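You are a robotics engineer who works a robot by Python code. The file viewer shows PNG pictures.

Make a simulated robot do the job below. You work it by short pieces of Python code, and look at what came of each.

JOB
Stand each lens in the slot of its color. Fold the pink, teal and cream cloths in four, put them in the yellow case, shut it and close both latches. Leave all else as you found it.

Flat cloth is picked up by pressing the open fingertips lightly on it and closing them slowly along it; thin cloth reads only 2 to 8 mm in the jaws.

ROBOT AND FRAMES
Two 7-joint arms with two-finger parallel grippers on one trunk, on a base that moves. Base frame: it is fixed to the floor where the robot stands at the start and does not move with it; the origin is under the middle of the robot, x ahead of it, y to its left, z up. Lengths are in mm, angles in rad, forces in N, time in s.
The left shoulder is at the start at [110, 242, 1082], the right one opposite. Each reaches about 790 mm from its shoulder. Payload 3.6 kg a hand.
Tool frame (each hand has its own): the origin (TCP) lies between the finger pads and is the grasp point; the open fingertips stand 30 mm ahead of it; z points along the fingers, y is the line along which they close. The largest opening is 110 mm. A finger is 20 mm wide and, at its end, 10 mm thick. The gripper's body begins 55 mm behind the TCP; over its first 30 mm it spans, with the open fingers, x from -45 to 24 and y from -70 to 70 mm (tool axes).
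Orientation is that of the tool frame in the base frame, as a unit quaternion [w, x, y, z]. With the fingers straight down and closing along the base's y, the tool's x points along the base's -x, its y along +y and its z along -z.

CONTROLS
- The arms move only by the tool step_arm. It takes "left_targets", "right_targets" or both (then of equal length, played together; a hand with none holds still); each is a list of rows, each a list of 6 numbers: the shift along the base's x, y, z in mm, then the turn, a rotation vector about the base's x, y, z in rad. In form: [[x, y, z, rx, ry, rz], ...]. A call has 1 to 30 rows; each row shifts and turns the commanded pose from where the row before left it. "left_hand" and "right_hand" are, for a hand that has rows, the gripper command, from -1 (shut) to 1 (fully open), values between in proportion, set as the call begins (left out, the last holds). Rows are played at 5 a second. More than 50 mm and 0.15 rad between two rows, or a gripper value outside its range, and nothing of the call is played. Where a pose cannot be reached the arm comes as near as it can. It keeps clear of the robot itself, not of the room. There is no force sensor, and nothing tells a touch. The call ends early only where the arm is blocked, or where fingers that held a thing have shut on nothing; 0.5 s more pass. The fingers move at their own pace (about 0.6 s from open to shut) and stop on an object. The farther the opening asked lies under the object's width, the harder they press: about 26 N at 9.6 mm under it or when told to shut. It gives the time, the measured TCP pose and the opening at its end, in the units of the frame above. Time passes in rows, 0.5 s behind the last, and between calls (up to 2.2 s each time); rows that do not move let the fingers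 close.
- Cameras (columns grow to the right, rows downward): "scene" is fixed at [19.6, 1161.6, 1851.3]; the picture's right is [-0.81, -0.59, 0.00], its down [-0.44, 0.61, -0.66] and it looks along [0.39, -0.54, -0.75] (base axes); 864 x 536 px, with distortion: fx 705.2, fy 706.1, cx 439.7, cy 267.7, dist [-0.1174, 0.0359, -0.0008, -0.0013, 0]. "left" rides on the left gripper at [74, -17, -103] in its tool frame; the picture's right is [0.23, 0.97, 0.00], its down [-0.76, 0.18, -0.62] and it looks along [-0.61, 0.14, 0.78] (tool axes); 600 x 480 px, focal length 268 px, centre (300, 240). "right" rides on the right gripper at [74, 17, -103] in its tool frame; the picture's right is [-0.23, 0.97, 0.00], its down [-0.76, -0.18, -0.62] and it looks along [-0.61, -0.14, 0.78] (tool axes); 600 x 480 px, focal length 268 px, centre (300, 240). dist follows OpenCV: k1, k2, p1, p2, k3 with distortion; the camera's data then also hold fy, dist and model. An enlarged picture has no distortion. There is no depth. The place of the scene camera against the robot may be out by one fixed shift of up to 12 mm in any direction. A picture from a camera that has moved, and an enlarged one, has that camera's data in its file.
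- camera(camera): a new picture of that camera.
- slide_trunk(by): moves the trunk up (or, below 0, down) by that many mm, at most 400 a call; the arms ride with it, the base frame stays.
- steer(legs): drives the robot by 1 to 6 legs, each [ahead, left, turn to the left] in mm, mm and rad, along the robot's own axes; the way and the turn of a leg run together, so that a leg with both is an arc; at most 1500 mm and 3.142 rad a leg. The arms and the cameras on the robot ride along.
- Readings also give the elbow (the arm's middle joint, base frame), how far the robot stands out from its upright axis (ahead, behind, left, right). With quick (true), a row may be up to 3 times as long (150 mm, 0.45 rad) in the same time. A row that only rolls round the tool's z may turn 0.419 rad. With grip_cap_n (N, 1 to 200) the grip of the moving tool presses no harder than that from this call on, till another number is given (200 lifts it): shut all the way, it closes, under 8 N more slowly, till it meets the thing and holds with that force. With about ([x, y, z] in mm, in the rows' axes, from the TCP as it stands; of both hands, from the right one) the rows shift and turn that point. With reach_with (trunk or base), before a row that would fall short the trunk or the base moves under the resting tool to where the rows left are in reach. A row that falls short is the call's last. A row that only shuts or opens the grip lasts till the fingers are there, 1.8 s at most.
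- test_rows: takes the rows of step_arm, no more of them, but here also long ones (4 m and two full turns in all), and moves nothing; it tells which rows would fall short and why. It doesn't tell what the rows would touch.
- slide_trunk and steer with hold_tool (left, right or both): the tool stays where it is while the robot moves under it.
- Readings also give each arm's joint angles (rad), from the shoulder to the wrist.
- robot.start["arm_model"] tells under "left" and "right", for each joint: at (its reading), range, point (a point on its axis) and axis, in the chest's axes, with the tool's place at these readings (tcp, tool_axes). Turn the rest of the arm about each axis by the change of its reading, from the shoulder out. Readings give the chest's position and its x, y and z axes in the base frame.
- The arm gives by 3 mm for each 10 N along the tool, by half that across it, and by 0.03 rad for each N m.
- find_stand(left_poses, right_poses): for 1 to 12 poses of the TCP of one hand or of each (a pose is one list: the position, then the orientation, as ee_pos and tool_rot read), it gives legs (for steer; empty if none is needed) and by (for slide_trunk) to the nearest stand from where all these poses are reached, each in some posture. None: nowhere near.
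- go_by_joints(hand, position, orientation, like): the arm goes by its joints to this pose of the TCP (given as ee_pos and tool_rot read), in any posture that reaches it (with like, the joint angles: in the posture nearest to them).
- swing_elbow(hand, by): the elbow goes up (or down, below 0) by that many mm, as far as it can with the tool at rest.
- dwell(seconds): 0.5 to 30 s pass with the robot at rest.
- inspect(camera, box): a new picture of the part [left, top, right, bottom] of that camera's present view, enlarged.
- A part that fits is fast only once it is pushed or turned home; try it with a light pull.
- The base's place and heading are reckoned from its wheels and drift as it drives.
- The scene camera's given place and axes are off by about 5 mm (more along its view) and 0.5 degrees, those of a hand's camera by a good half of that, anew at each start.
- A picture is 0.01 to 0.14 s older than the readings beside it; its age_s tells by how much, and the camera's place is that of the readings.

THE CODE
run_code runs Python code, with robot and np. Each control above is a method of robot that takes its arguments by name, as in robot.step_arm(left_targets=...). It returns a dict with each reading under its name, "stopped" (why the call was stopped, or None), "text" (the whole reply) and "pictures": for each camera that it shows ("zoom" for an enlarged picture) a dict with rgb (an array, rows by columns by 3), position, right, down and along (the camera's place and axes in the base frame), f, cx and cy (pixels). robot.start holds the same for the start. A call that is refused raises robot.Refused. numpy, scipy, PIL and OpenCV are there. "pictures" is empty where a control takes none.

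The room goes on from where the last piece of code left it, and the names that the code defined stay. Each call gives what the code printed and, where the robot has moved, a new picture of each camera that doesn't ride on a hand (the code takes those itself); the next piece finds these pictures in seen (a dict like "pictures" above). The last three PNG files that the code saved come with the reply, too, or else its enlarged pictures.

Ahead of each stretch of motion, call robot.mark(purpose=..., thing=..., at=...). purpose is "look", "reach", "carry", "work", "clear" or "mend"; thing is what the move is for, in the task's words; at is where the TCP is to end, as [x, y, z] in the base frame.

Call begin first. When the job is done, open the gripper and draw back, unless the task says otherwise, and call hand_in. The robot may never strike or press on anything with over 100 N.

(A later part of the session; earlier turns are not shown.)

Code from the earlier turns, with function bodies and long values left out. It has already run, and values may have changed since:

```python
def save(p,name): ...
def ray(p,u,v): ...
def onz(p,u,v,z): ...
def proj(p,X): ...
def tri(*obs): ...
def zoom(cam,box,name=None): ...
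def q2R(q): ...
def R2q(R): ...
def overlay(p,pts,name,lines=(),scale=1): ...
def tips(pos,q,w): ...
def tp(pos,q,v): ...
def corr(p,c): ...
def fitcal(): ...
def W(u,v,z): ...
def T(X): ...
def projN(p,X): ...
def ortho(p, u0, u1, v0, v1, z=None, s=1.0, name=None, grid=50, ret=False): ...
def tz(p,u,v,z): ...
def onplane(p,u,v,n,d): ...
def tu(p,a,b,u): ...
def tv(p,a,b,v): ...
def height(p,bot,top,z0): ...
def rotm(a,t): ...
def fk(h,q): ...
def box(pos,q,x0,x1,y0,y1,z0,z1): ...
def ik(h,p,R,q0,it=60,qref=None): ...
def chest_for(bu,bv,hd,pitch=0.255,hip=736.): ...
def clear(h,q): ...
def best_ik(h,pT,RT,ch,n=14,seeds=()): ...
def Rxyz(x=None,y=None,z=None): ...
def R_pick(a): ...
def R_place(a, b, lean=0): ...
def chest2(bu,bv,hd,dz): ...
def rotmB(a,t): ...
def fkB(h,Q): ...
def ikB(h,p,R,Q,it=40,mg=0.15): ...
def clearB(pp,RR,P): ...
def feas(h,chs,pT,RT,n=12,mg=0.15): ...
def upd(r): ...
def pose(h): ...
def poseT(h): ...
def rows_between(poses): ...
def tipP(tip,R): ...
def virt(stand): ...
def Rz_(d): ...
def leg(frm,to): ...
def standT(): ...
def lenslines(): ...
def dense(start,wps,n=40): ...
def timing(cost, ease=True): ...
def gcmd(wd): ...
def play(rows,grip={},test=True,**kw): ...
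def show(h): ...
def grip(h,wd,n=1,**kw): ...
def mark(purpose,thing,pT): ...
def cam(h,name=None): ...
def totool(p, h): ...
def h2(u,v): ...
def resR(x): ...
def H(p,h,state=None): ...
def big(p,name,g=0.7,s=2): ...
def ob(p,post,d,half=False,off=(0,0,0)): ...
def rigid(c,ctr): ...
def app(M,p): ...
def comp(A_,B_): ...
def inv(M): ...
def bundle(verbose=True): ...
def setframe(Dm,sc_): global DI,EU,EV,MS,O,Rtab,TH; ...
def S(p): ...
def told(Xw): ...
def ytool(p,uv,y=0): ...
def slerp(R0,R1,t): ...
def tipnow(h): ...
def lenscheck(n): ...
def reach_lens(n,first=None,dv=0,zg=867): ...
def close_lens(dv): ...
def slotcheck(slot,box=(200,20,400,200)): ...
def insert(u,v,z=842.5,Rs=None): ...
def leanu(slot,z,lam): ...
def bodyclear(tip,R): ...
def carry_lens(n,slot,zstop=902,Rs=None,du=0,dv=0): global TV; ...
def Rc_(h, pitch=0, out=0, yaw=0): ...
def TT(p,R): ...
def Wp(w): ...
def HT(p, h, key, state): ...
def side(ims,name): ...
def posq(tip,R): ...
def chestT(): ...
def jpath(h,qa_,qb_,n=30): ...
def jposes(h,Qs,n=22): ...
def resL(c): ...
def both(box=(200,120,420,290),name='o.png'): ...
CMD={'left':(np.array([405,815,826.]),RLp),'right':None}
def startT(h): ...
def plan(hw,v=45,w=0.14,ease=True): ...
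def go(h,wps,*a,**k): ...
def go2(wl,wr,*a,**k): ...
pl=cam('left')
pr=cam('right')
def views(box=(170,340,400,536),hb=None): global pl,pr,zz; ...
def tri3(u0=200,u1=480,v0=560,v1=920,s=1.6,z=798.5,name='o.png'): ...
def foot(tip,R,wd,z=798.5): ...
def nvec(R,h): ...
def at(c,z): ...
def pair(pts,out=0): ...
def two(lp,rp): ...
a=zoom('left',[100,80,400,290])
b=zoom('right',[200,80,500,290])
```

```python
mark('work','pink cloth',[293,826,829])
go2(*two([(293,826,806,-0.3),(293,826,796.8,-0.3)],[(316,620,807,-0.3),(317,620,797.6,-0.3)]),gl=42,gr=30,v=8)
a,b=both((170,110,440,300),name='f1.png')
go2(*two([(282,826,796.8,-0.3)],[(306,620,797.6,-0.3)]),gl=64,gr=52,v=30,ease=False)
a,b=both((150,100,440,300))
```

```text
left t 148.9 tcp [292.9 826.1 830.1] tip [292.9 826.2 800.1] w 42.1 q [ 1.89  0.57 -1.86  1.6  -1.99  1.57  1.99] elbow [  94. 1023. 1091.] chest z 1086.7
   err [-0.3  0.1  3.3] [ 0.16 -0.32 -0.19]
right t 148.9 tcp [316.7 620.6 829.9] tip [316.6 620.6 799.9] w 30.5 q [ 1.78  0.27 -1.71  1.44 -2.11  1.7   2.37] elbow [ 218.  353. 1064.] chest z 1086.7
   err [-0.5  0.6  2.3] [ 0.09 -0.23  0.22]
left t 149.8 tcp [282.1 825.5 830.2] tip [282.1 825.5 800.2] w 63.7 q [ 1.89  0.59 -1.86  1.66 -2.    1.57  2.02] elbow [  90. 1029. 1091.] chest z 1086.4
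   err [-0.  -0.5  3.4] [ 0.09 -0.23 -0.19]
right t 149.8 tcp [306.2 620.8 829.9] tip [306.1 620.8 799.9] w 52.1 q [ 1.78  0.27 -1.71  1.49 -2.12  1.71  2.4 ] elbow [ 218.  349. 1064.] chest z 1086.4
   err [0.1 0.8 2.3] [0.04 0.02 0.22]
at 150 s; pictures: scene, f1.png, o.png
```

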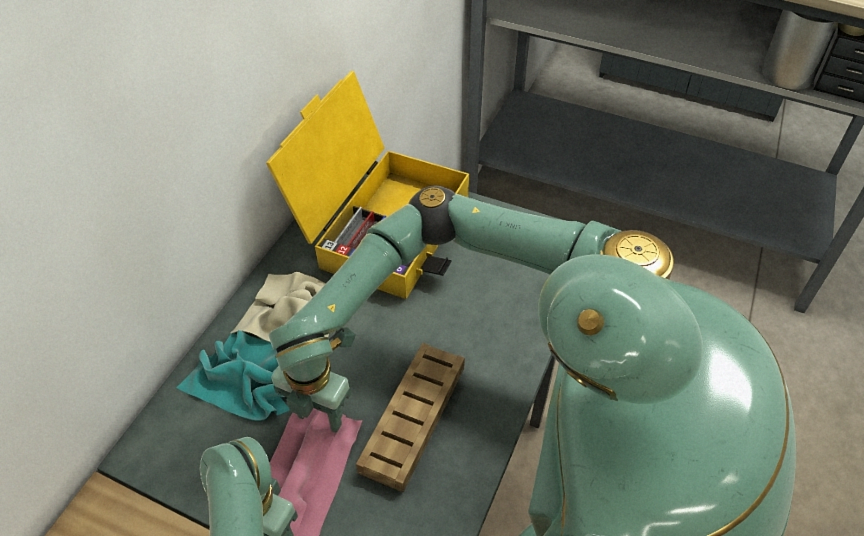

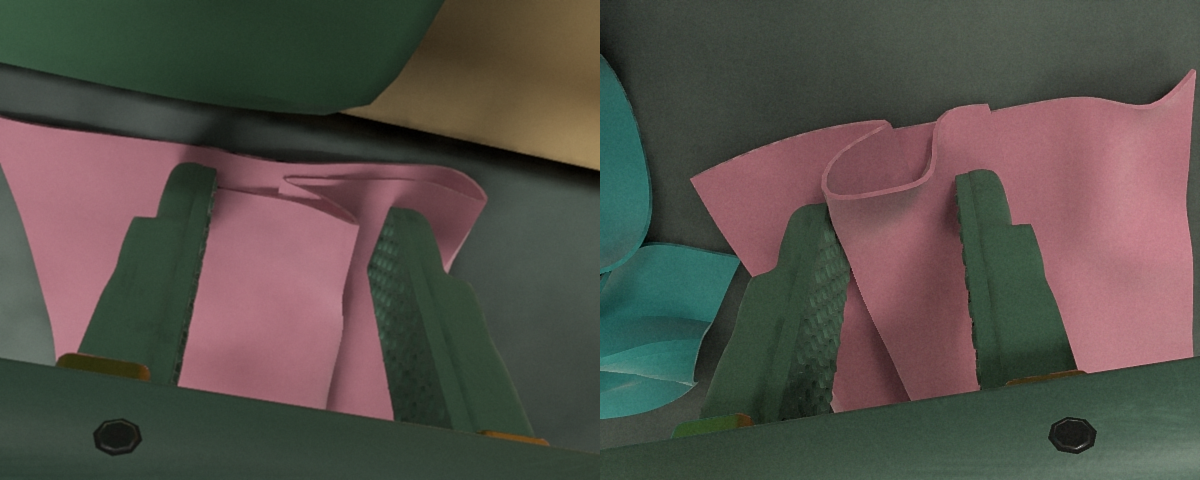

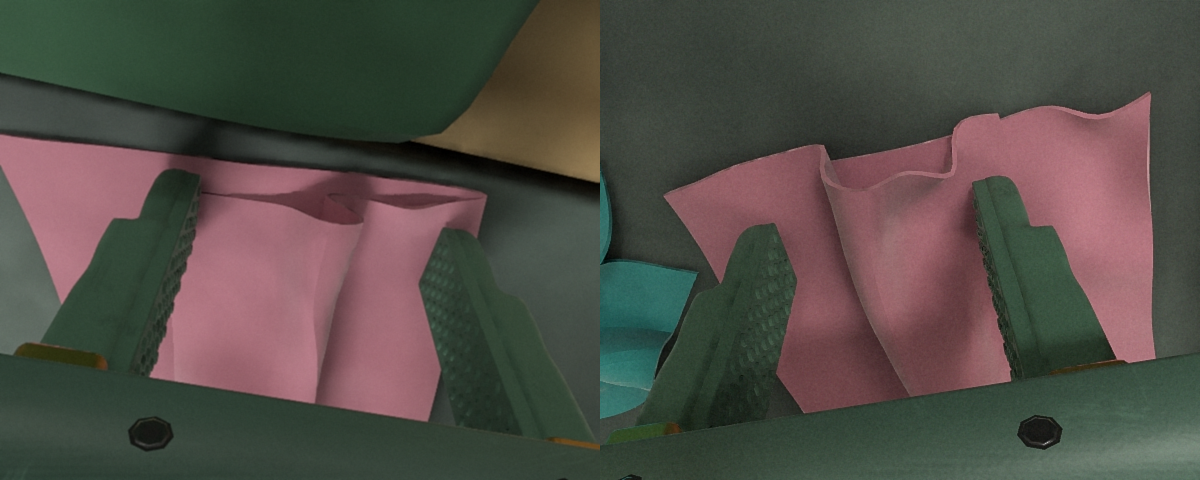

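```python
go2(*two([(271,826,796.8,-0.3)],[(295,620,797.6,-0.3)]),gl=86,gr=74,v=30,ease=False)
views((200,340,400,536)); tri3(190,400,560,880,s=1.8,name='f2.png')
a,b=both((90,90,460,310))
```

```text
left t 150.6 tcp [271.5 825.3 829.8] tip [271.2 825.3 799.8] w 85.3 q [ 1.91  0.61 -1.88  1.71 -1.99  1.56  2.05] elbow [  87. 1034. 1095.] chest z 1085.7
   err [ 0.3 -0.7  3. ] [ 0.06  0.18 -0.19]
right t 150.6 tcp [294.8 621.  830.1] tip [294.6 621.  800.1] w 73.7 q [ 1.78  0.29 -1.7   1.54 -2.13  1.71  2.44] elbow [ 218.  345. 1063.] chest z 1085.7
   err [-0.4  1.   2.5] [0.04 0.02 0.38]
at 151 s; pictures: scene, f1.png, f2.png, o.png
```

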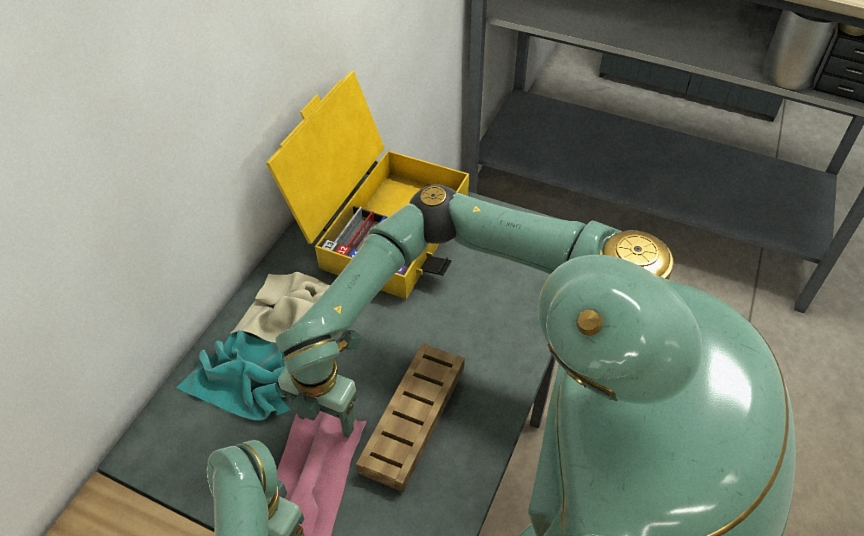

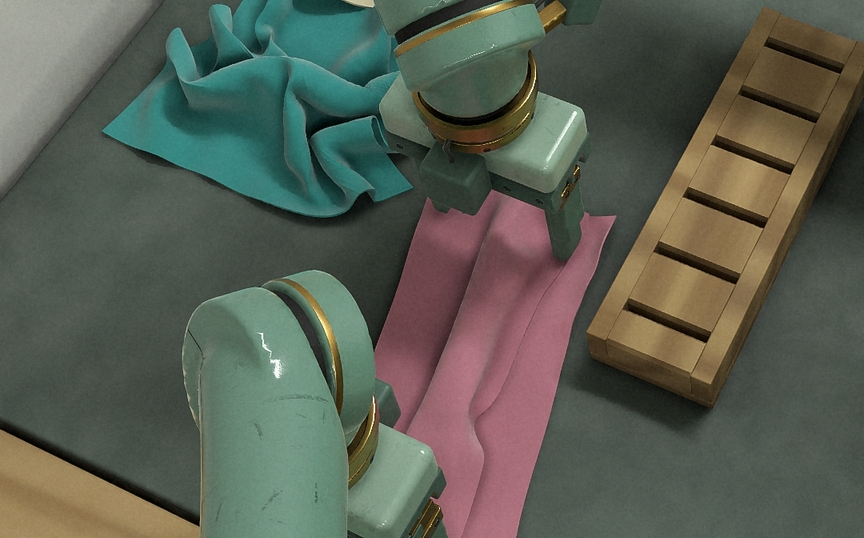

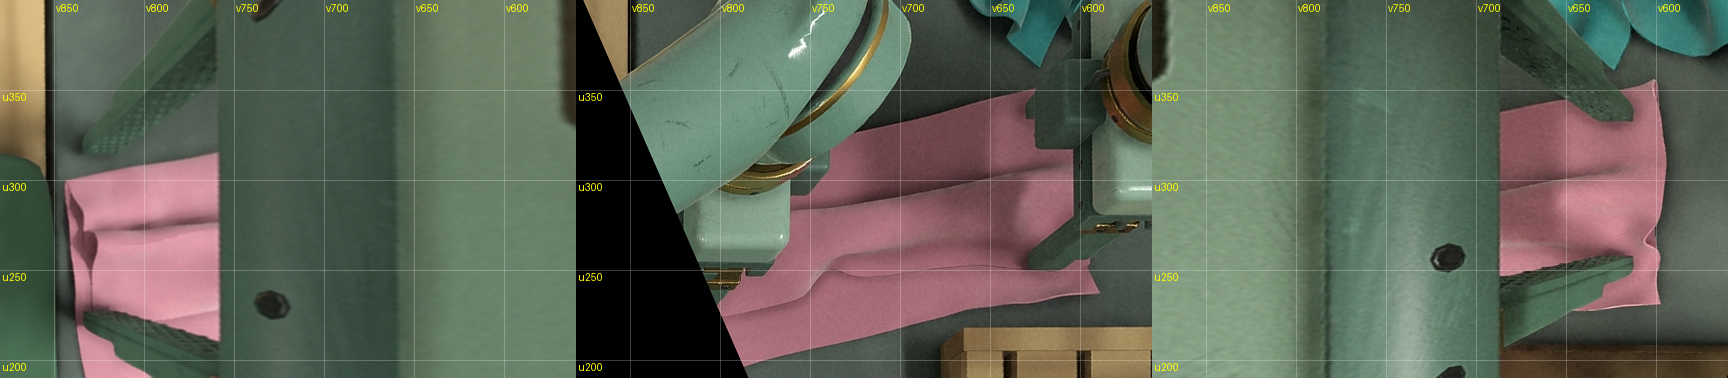

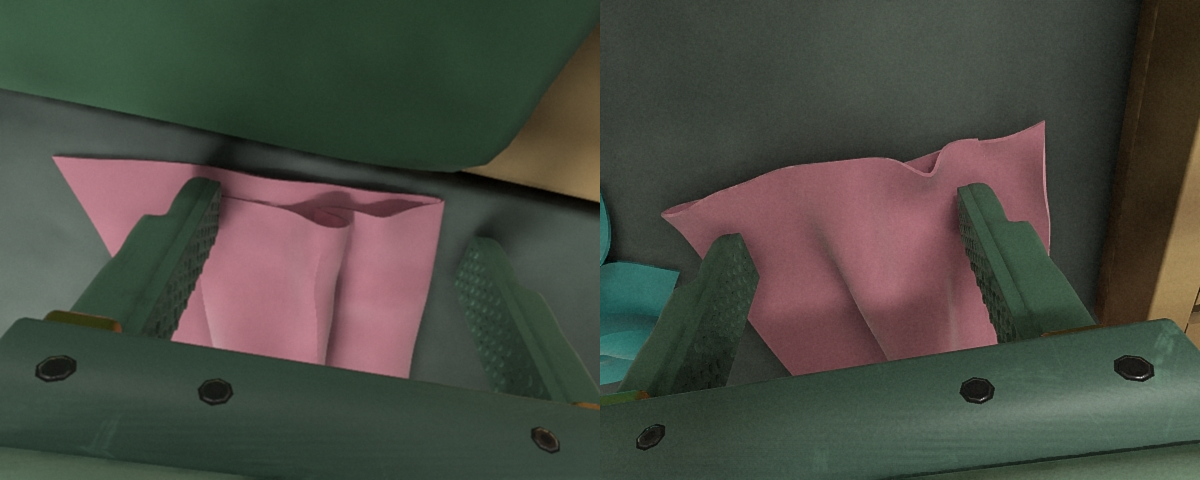

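```python
RLs=Rc_('left',-1.0,0,10); nl=np.array([np.cos(np.radians(10)),np.sin(np.radians(10)),0])
mark('mend','pink cloth',[255,818,829])
go('left',[tipP([271,826,816],Rc_('left',0,0))],v=20)
go('left',[tipP([256,818,815],RLs),tipP([255.5,818,795.5],RLs)],grip=46,v=12)
a=zoom('left',[110,90,460,310]); big(a,'l.png',1)
```

```text
left t 151.9 tcp [270.7 826.  845.2] tip [270.7 826.1 815.2] w 85.6 q [ 1.94  0.62 -1.87  1.73 -1.98  1.59  2.04] elbow [  84. 1035. 1104.] chest z 1085.7
   err [-0.3  0.  -0.8] [ 0.18  0.14 -0.19]
left t 153.1 tcp [256.  817.2 829.8] tip [255.7 817.2 799.8] w 45.6 q [ 1.89  0.62 -1.85  1.77 -2.03  1.58  2.28] elbow [  84. 1037. 1091.] chest z 1086.0
   err [-0.  -0.9  4.3] [ 0.11 -0.42  0.24]
at 153 s; pictures: scene, l.png
```

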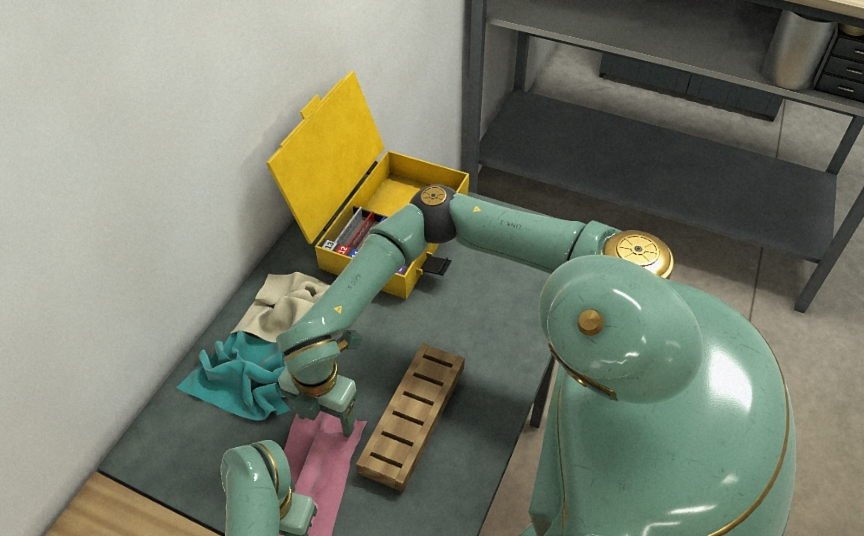

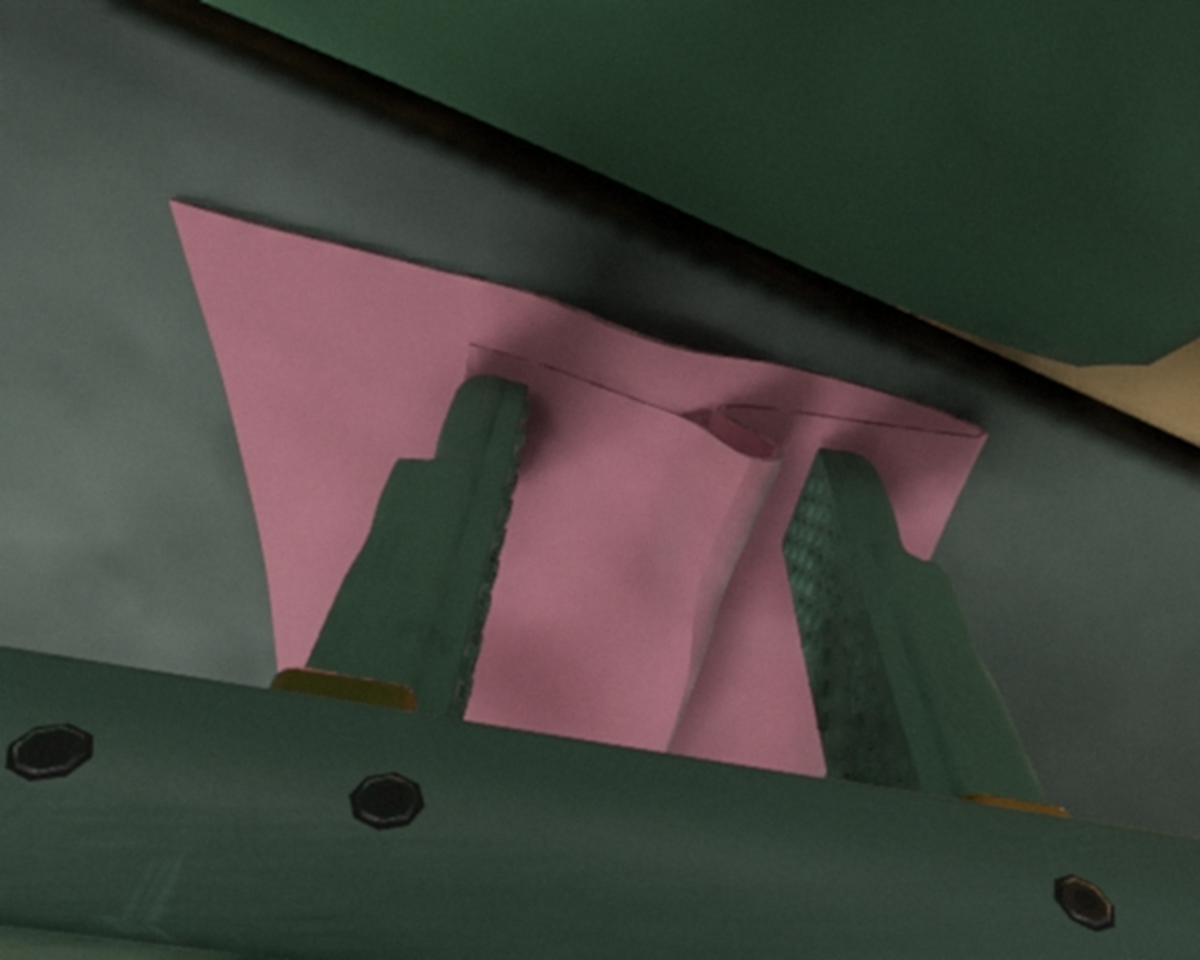

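```python
import inspect as _i
show('left'); show('right')
print(tipnow('left'),tipnow('right'))
sc=cam('scene'); big(sc,'s.png',1.0)
tri3(150,420,560,860,3,800,'m.png')
```

```text
left t 153.1 tcp [256.  817.2 829.8] tip [255.7 817.2 799.8] w 45.6 q [ 1.89  0.62 -1.85  1.77 -2.03  1.58  2.28] elbow [  84. 1037. 1091.] chest z 1086.0
right t 153.1 tcp [294.4 620.8 830.1] tip [294.3 620.9 800.1] w 73.7 q [ 1.78  0.29 -1.7   1.54 -2.13  1.71  2.44] elbow [ 218.  346. 1063.] chest z 1086.0
[255.69 817.2  799.8 ] [294.26 620.85 800.1 ]
at 153 s; pictures: s.png
```

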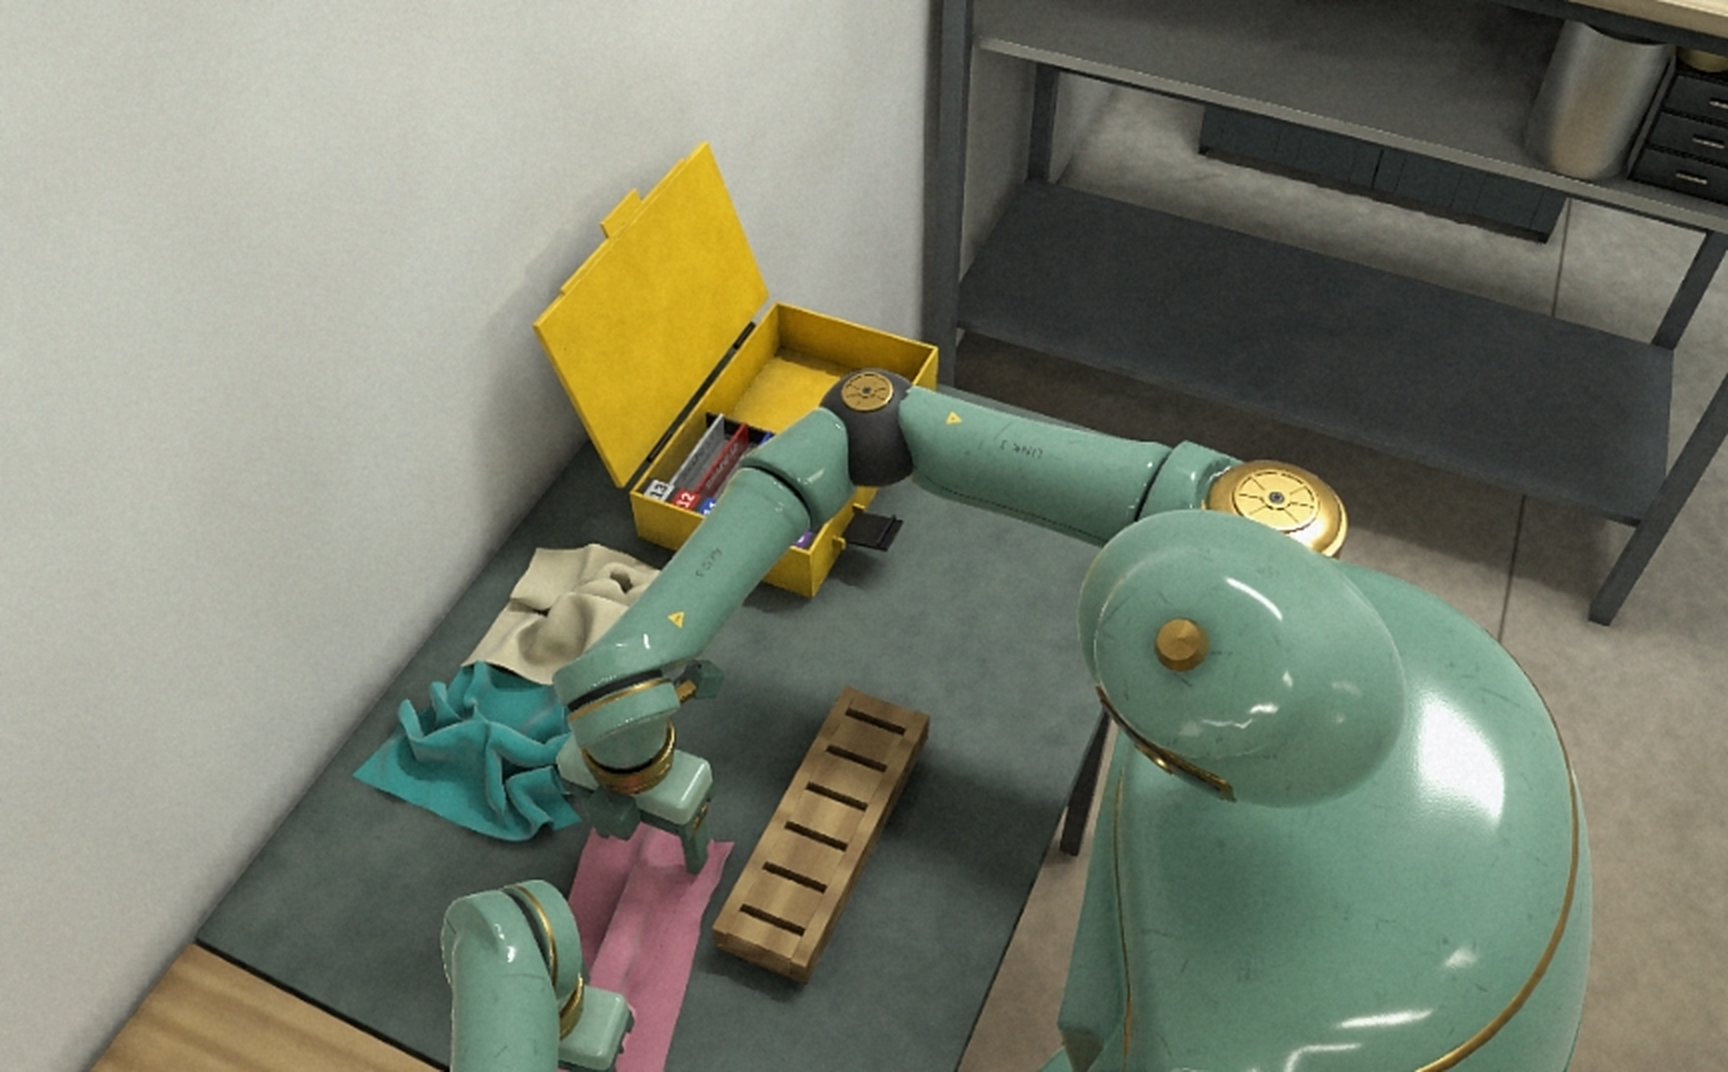

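```python
views()
print(RLs, nl, CMD['left'], CMD['right'])
import os
print([f for f in os.listdir('.') if f.endswith('.png')][:50])
big(pl,'l.png',0.8); big(pr,'r.png',0.8)
tri3(150,420,560,860,2.2,800,'m.png')
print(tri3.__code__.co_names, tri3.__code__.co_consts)
```

```text
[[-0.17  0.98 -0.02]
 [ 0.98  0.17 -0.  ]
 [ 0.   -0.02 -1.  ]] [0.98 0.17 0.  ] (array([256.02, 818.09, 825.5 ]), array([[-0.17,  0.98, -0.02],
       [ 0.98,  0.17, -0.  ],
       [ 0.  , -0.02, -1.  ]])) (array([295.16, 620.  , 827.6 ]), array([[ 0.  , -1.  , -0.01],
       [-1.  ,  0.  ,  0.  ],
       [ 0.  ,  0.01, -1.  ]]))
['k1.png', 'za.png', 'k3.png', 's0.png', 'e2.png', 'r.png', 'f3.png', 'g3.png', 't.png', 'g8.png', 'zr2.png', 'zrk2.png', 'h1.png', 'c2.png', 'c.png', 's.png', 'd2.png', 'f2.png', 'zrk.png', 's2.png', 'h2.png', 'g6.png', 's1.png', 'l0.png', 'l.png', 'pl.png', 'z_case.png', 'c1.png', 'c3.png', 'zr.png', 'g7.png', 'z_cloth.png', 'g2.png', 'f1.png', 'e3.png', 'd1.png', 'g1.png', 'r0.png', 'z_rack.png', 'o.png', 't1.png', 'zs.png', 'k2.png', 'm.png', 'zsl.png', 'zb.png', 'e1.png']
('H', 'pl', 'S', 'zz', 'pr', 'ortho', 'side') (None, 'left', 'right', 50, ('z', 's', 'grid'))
at 153 s; pictures: l.png, r.png, m.png
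```

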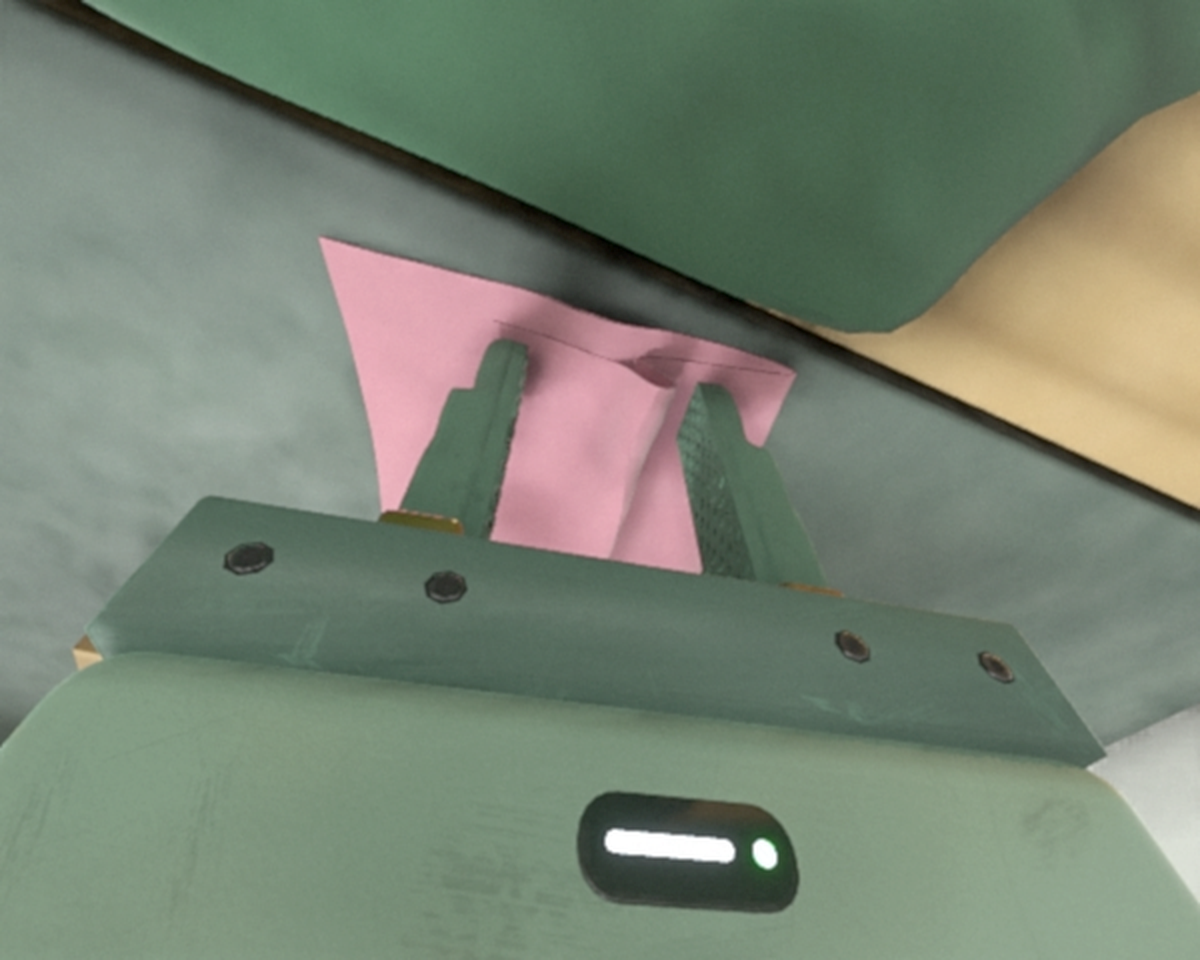

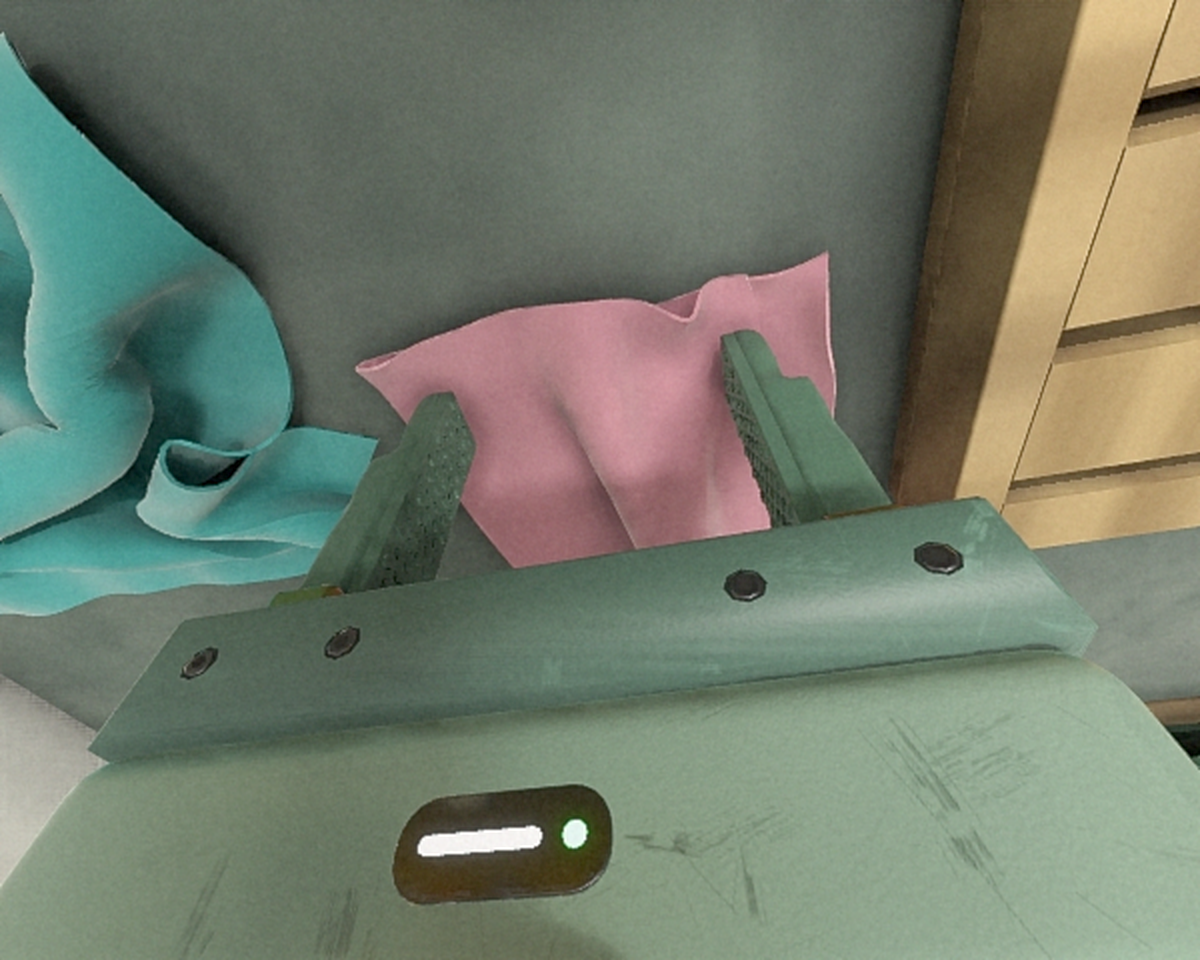

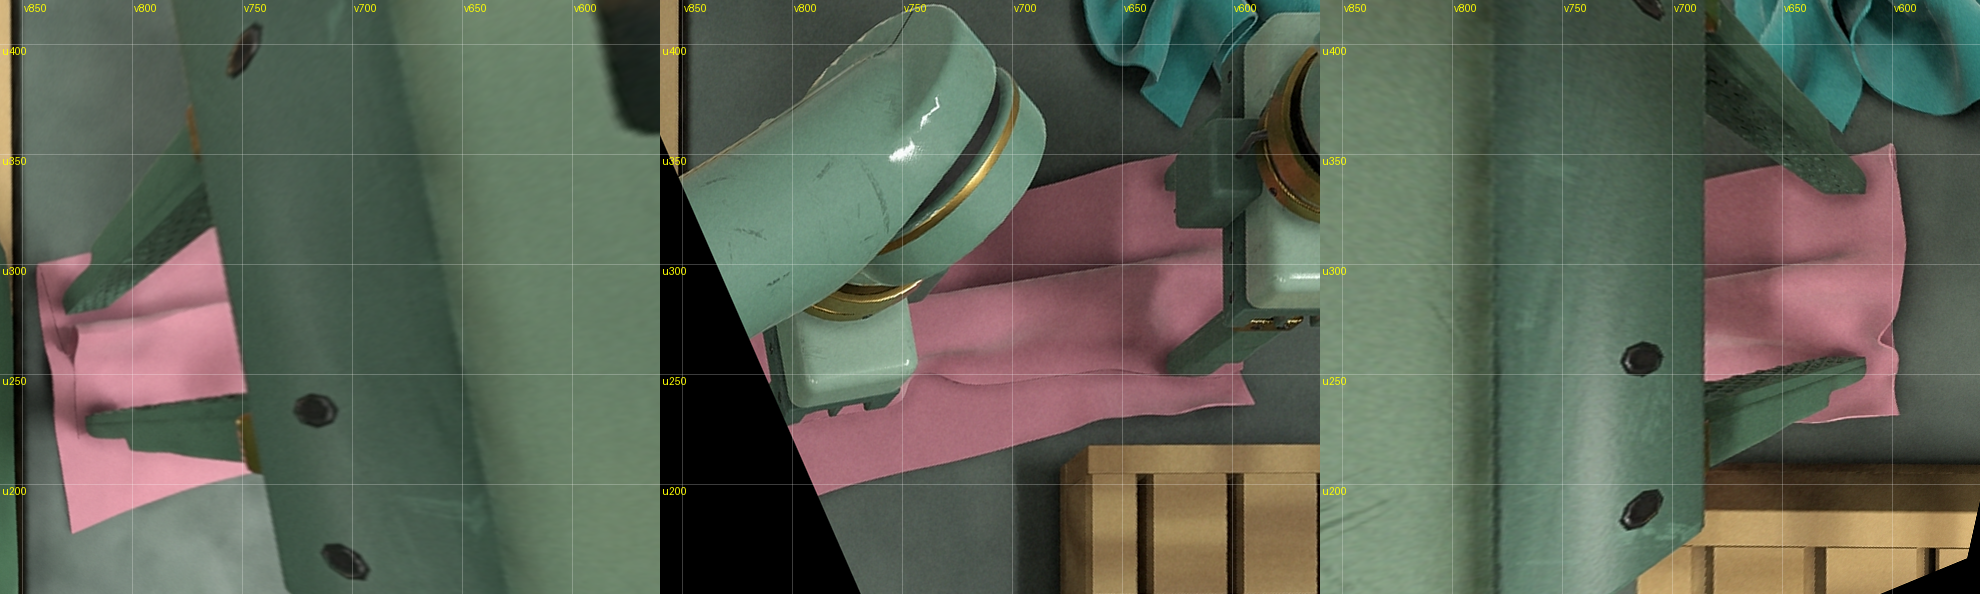

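```python
c=np.array([255.5,818,795.5])
mark('work','pink cloth',tipP(c-14*nl,RLs)[0])
go('left',[tipP(c-14*nl,RLs)],grip=74,v=30,ease=False)
views()
big(pl,'l.png',0.8)
tri3(150,420,560,860,2.2,800,'m.png')
```

```text
left t 153.9 tcp [243.4 814.8 830. ] tip [243.  814.8 800. ] w 73.2 q [ 1.89  0.64 -1.85  1.83 -2.04  1.58  2.32] elbow [  79. 1042. 1091.] chest z 1085.8
   err [ 1.1 -0.9  4.5] [ 0.19 -0.34 -0.02]
at 154 s; pictures: scene, f1.png, l.png, m.png
```

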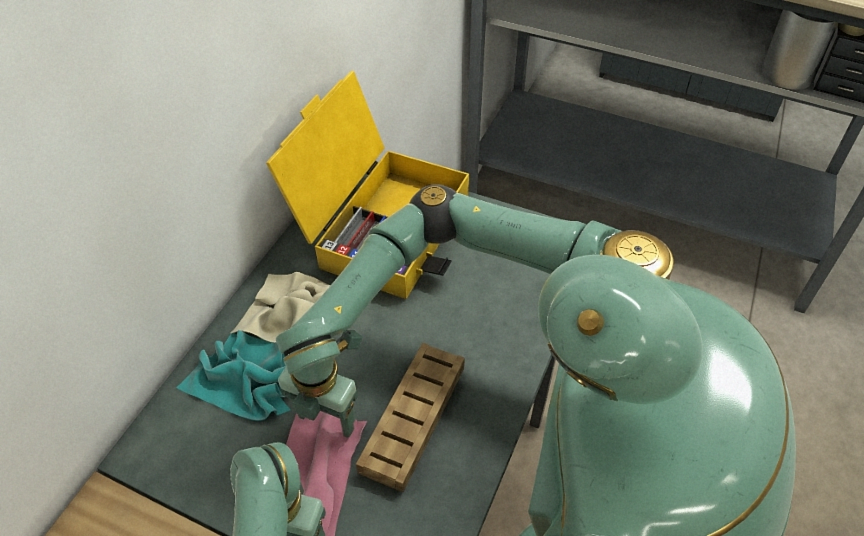

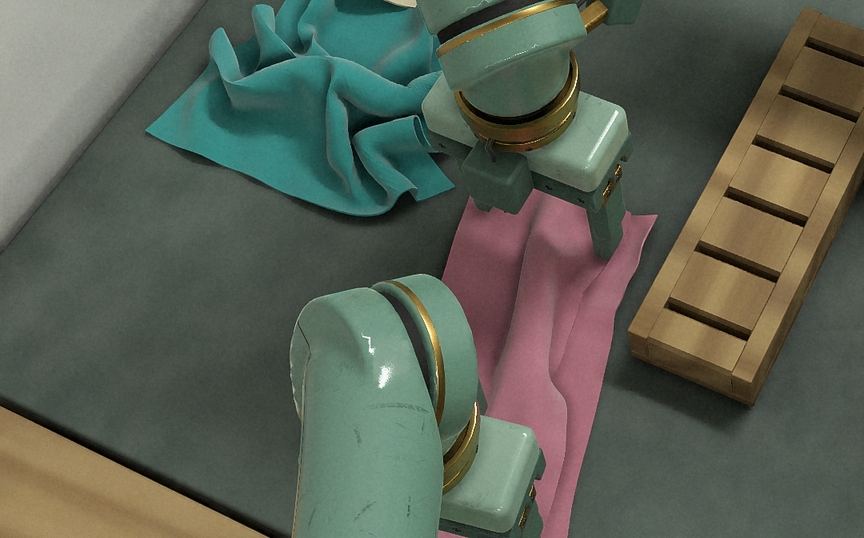

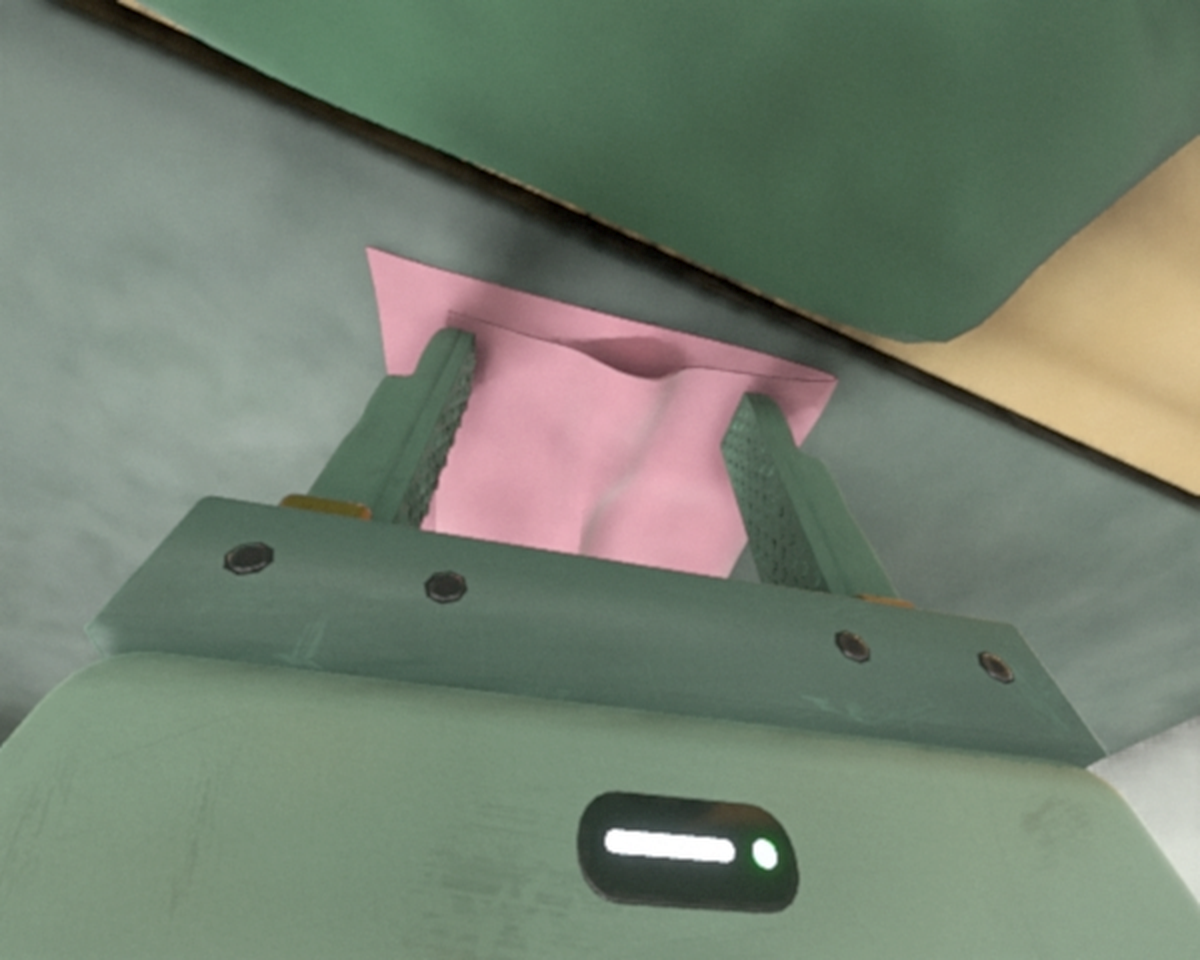

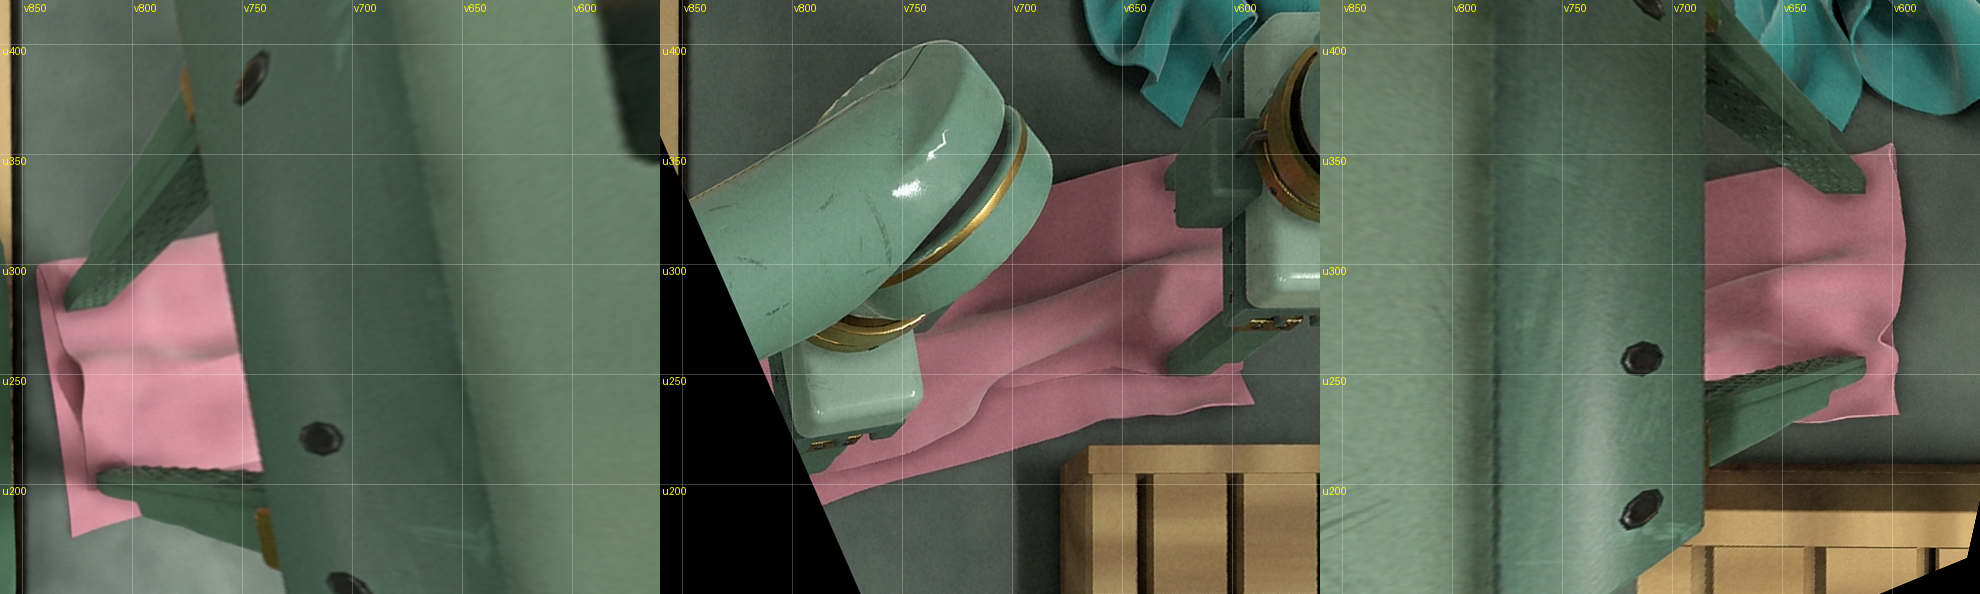

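```python
go('left',[tipP(c-20*nl,RLs)],grip=85,v=30,ease=False)
views()
big(pl,'l.png',0.8)
tri3(150,420,560,860,2.2,800,'m.png')
```

```text
left t 154.7 tcp [237.6 813.5 830.1] tip [237.3 813.5 800.1] w 84.2 q [ 1.89  0.65 -1.85  1.86 -2.05  1.58  2.34] elbow [  78. 1044. 1090.] chest z 1085.8
   err [ 1.3 -1.1  4.6] [ 0.11 -0.42  0.08]
at 155 s; pictures: scene, f1.png, l.png, m.png
```

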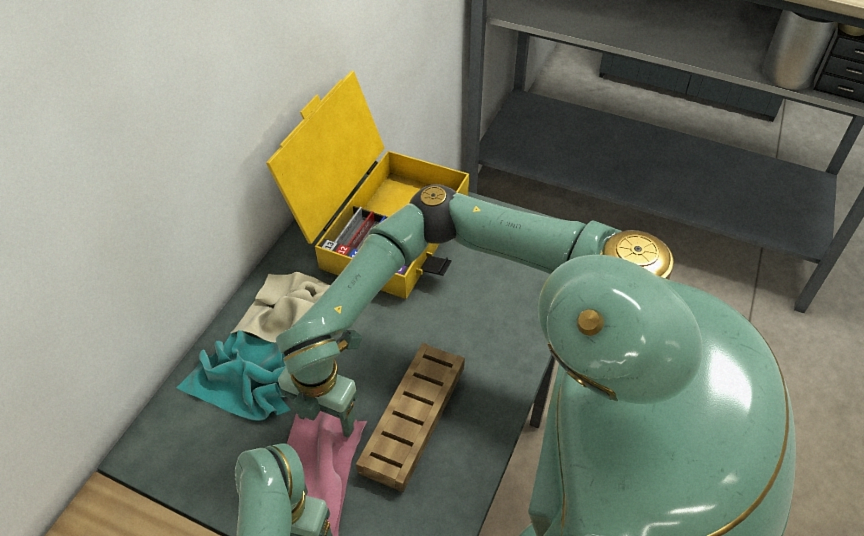

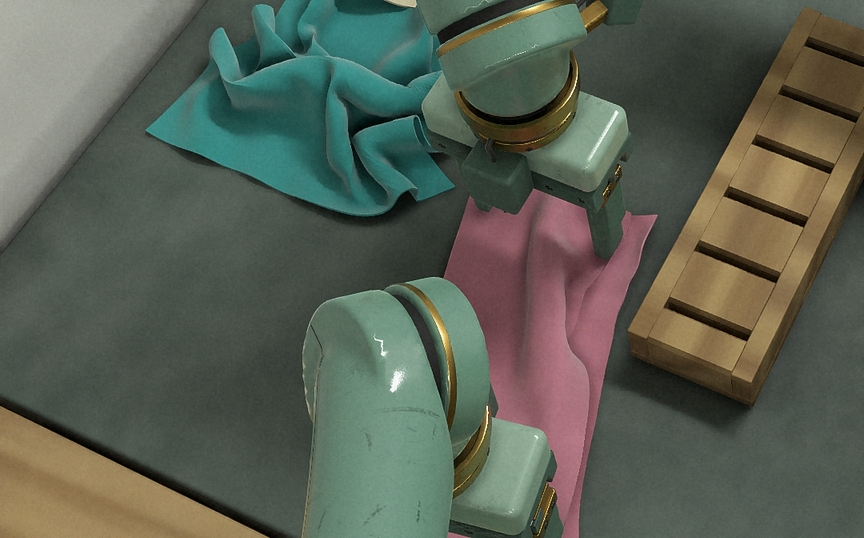

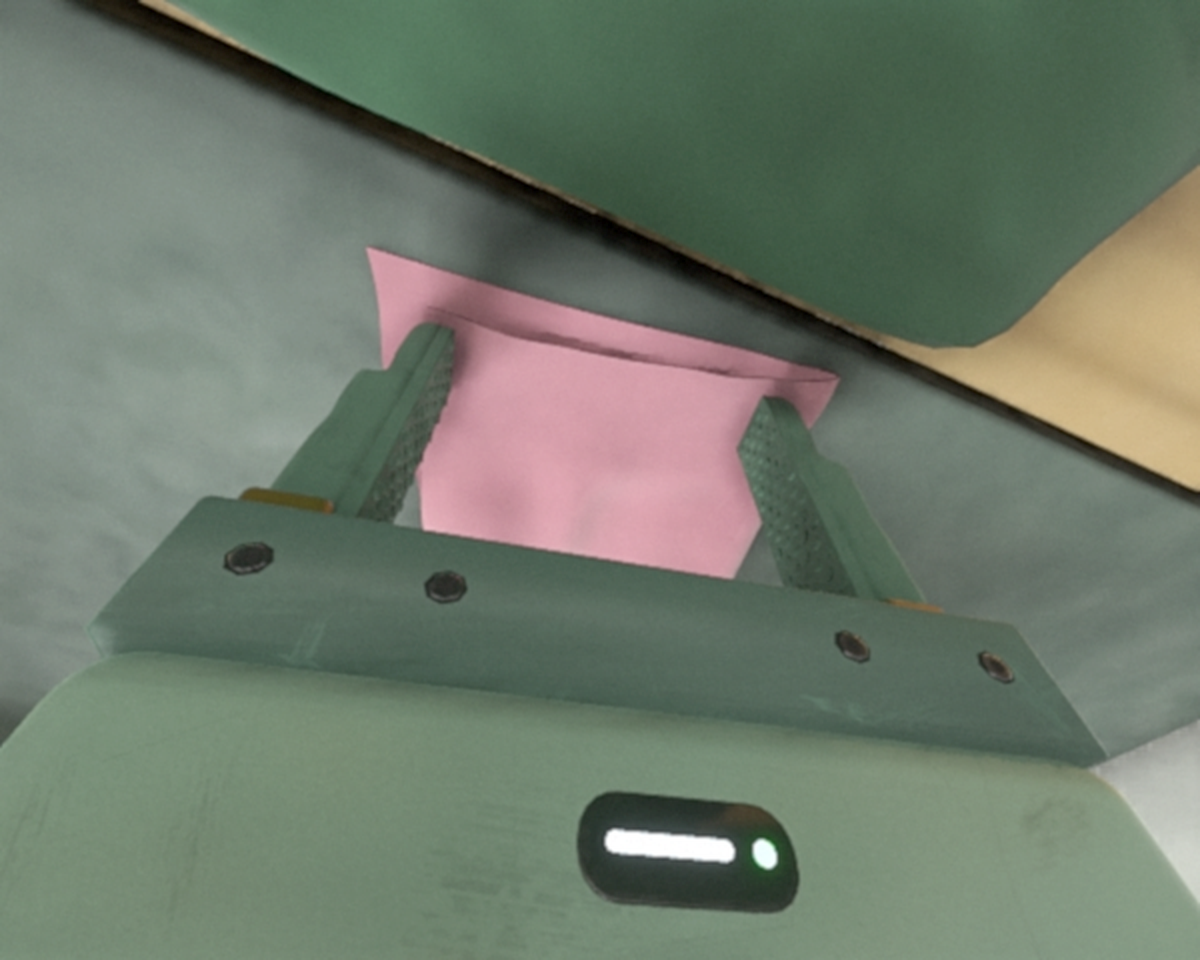

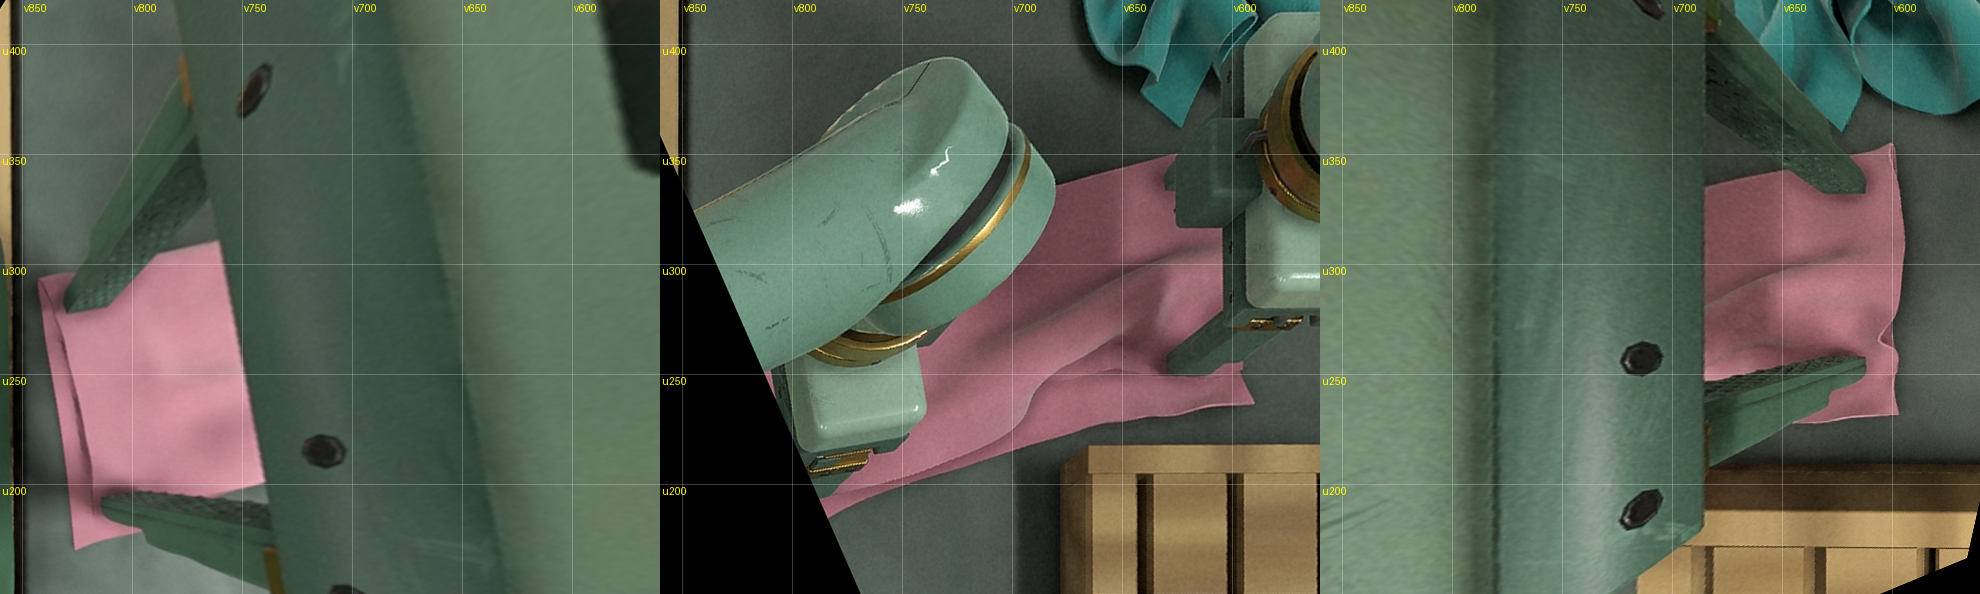

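```python
z1=zoom('scene',(285,405,385,505),'c1.png')
z2=zoom('right',(260,110,440,290),'c2.png')
```

```text
at 155 s; pictures: c1.png, c2.png
```

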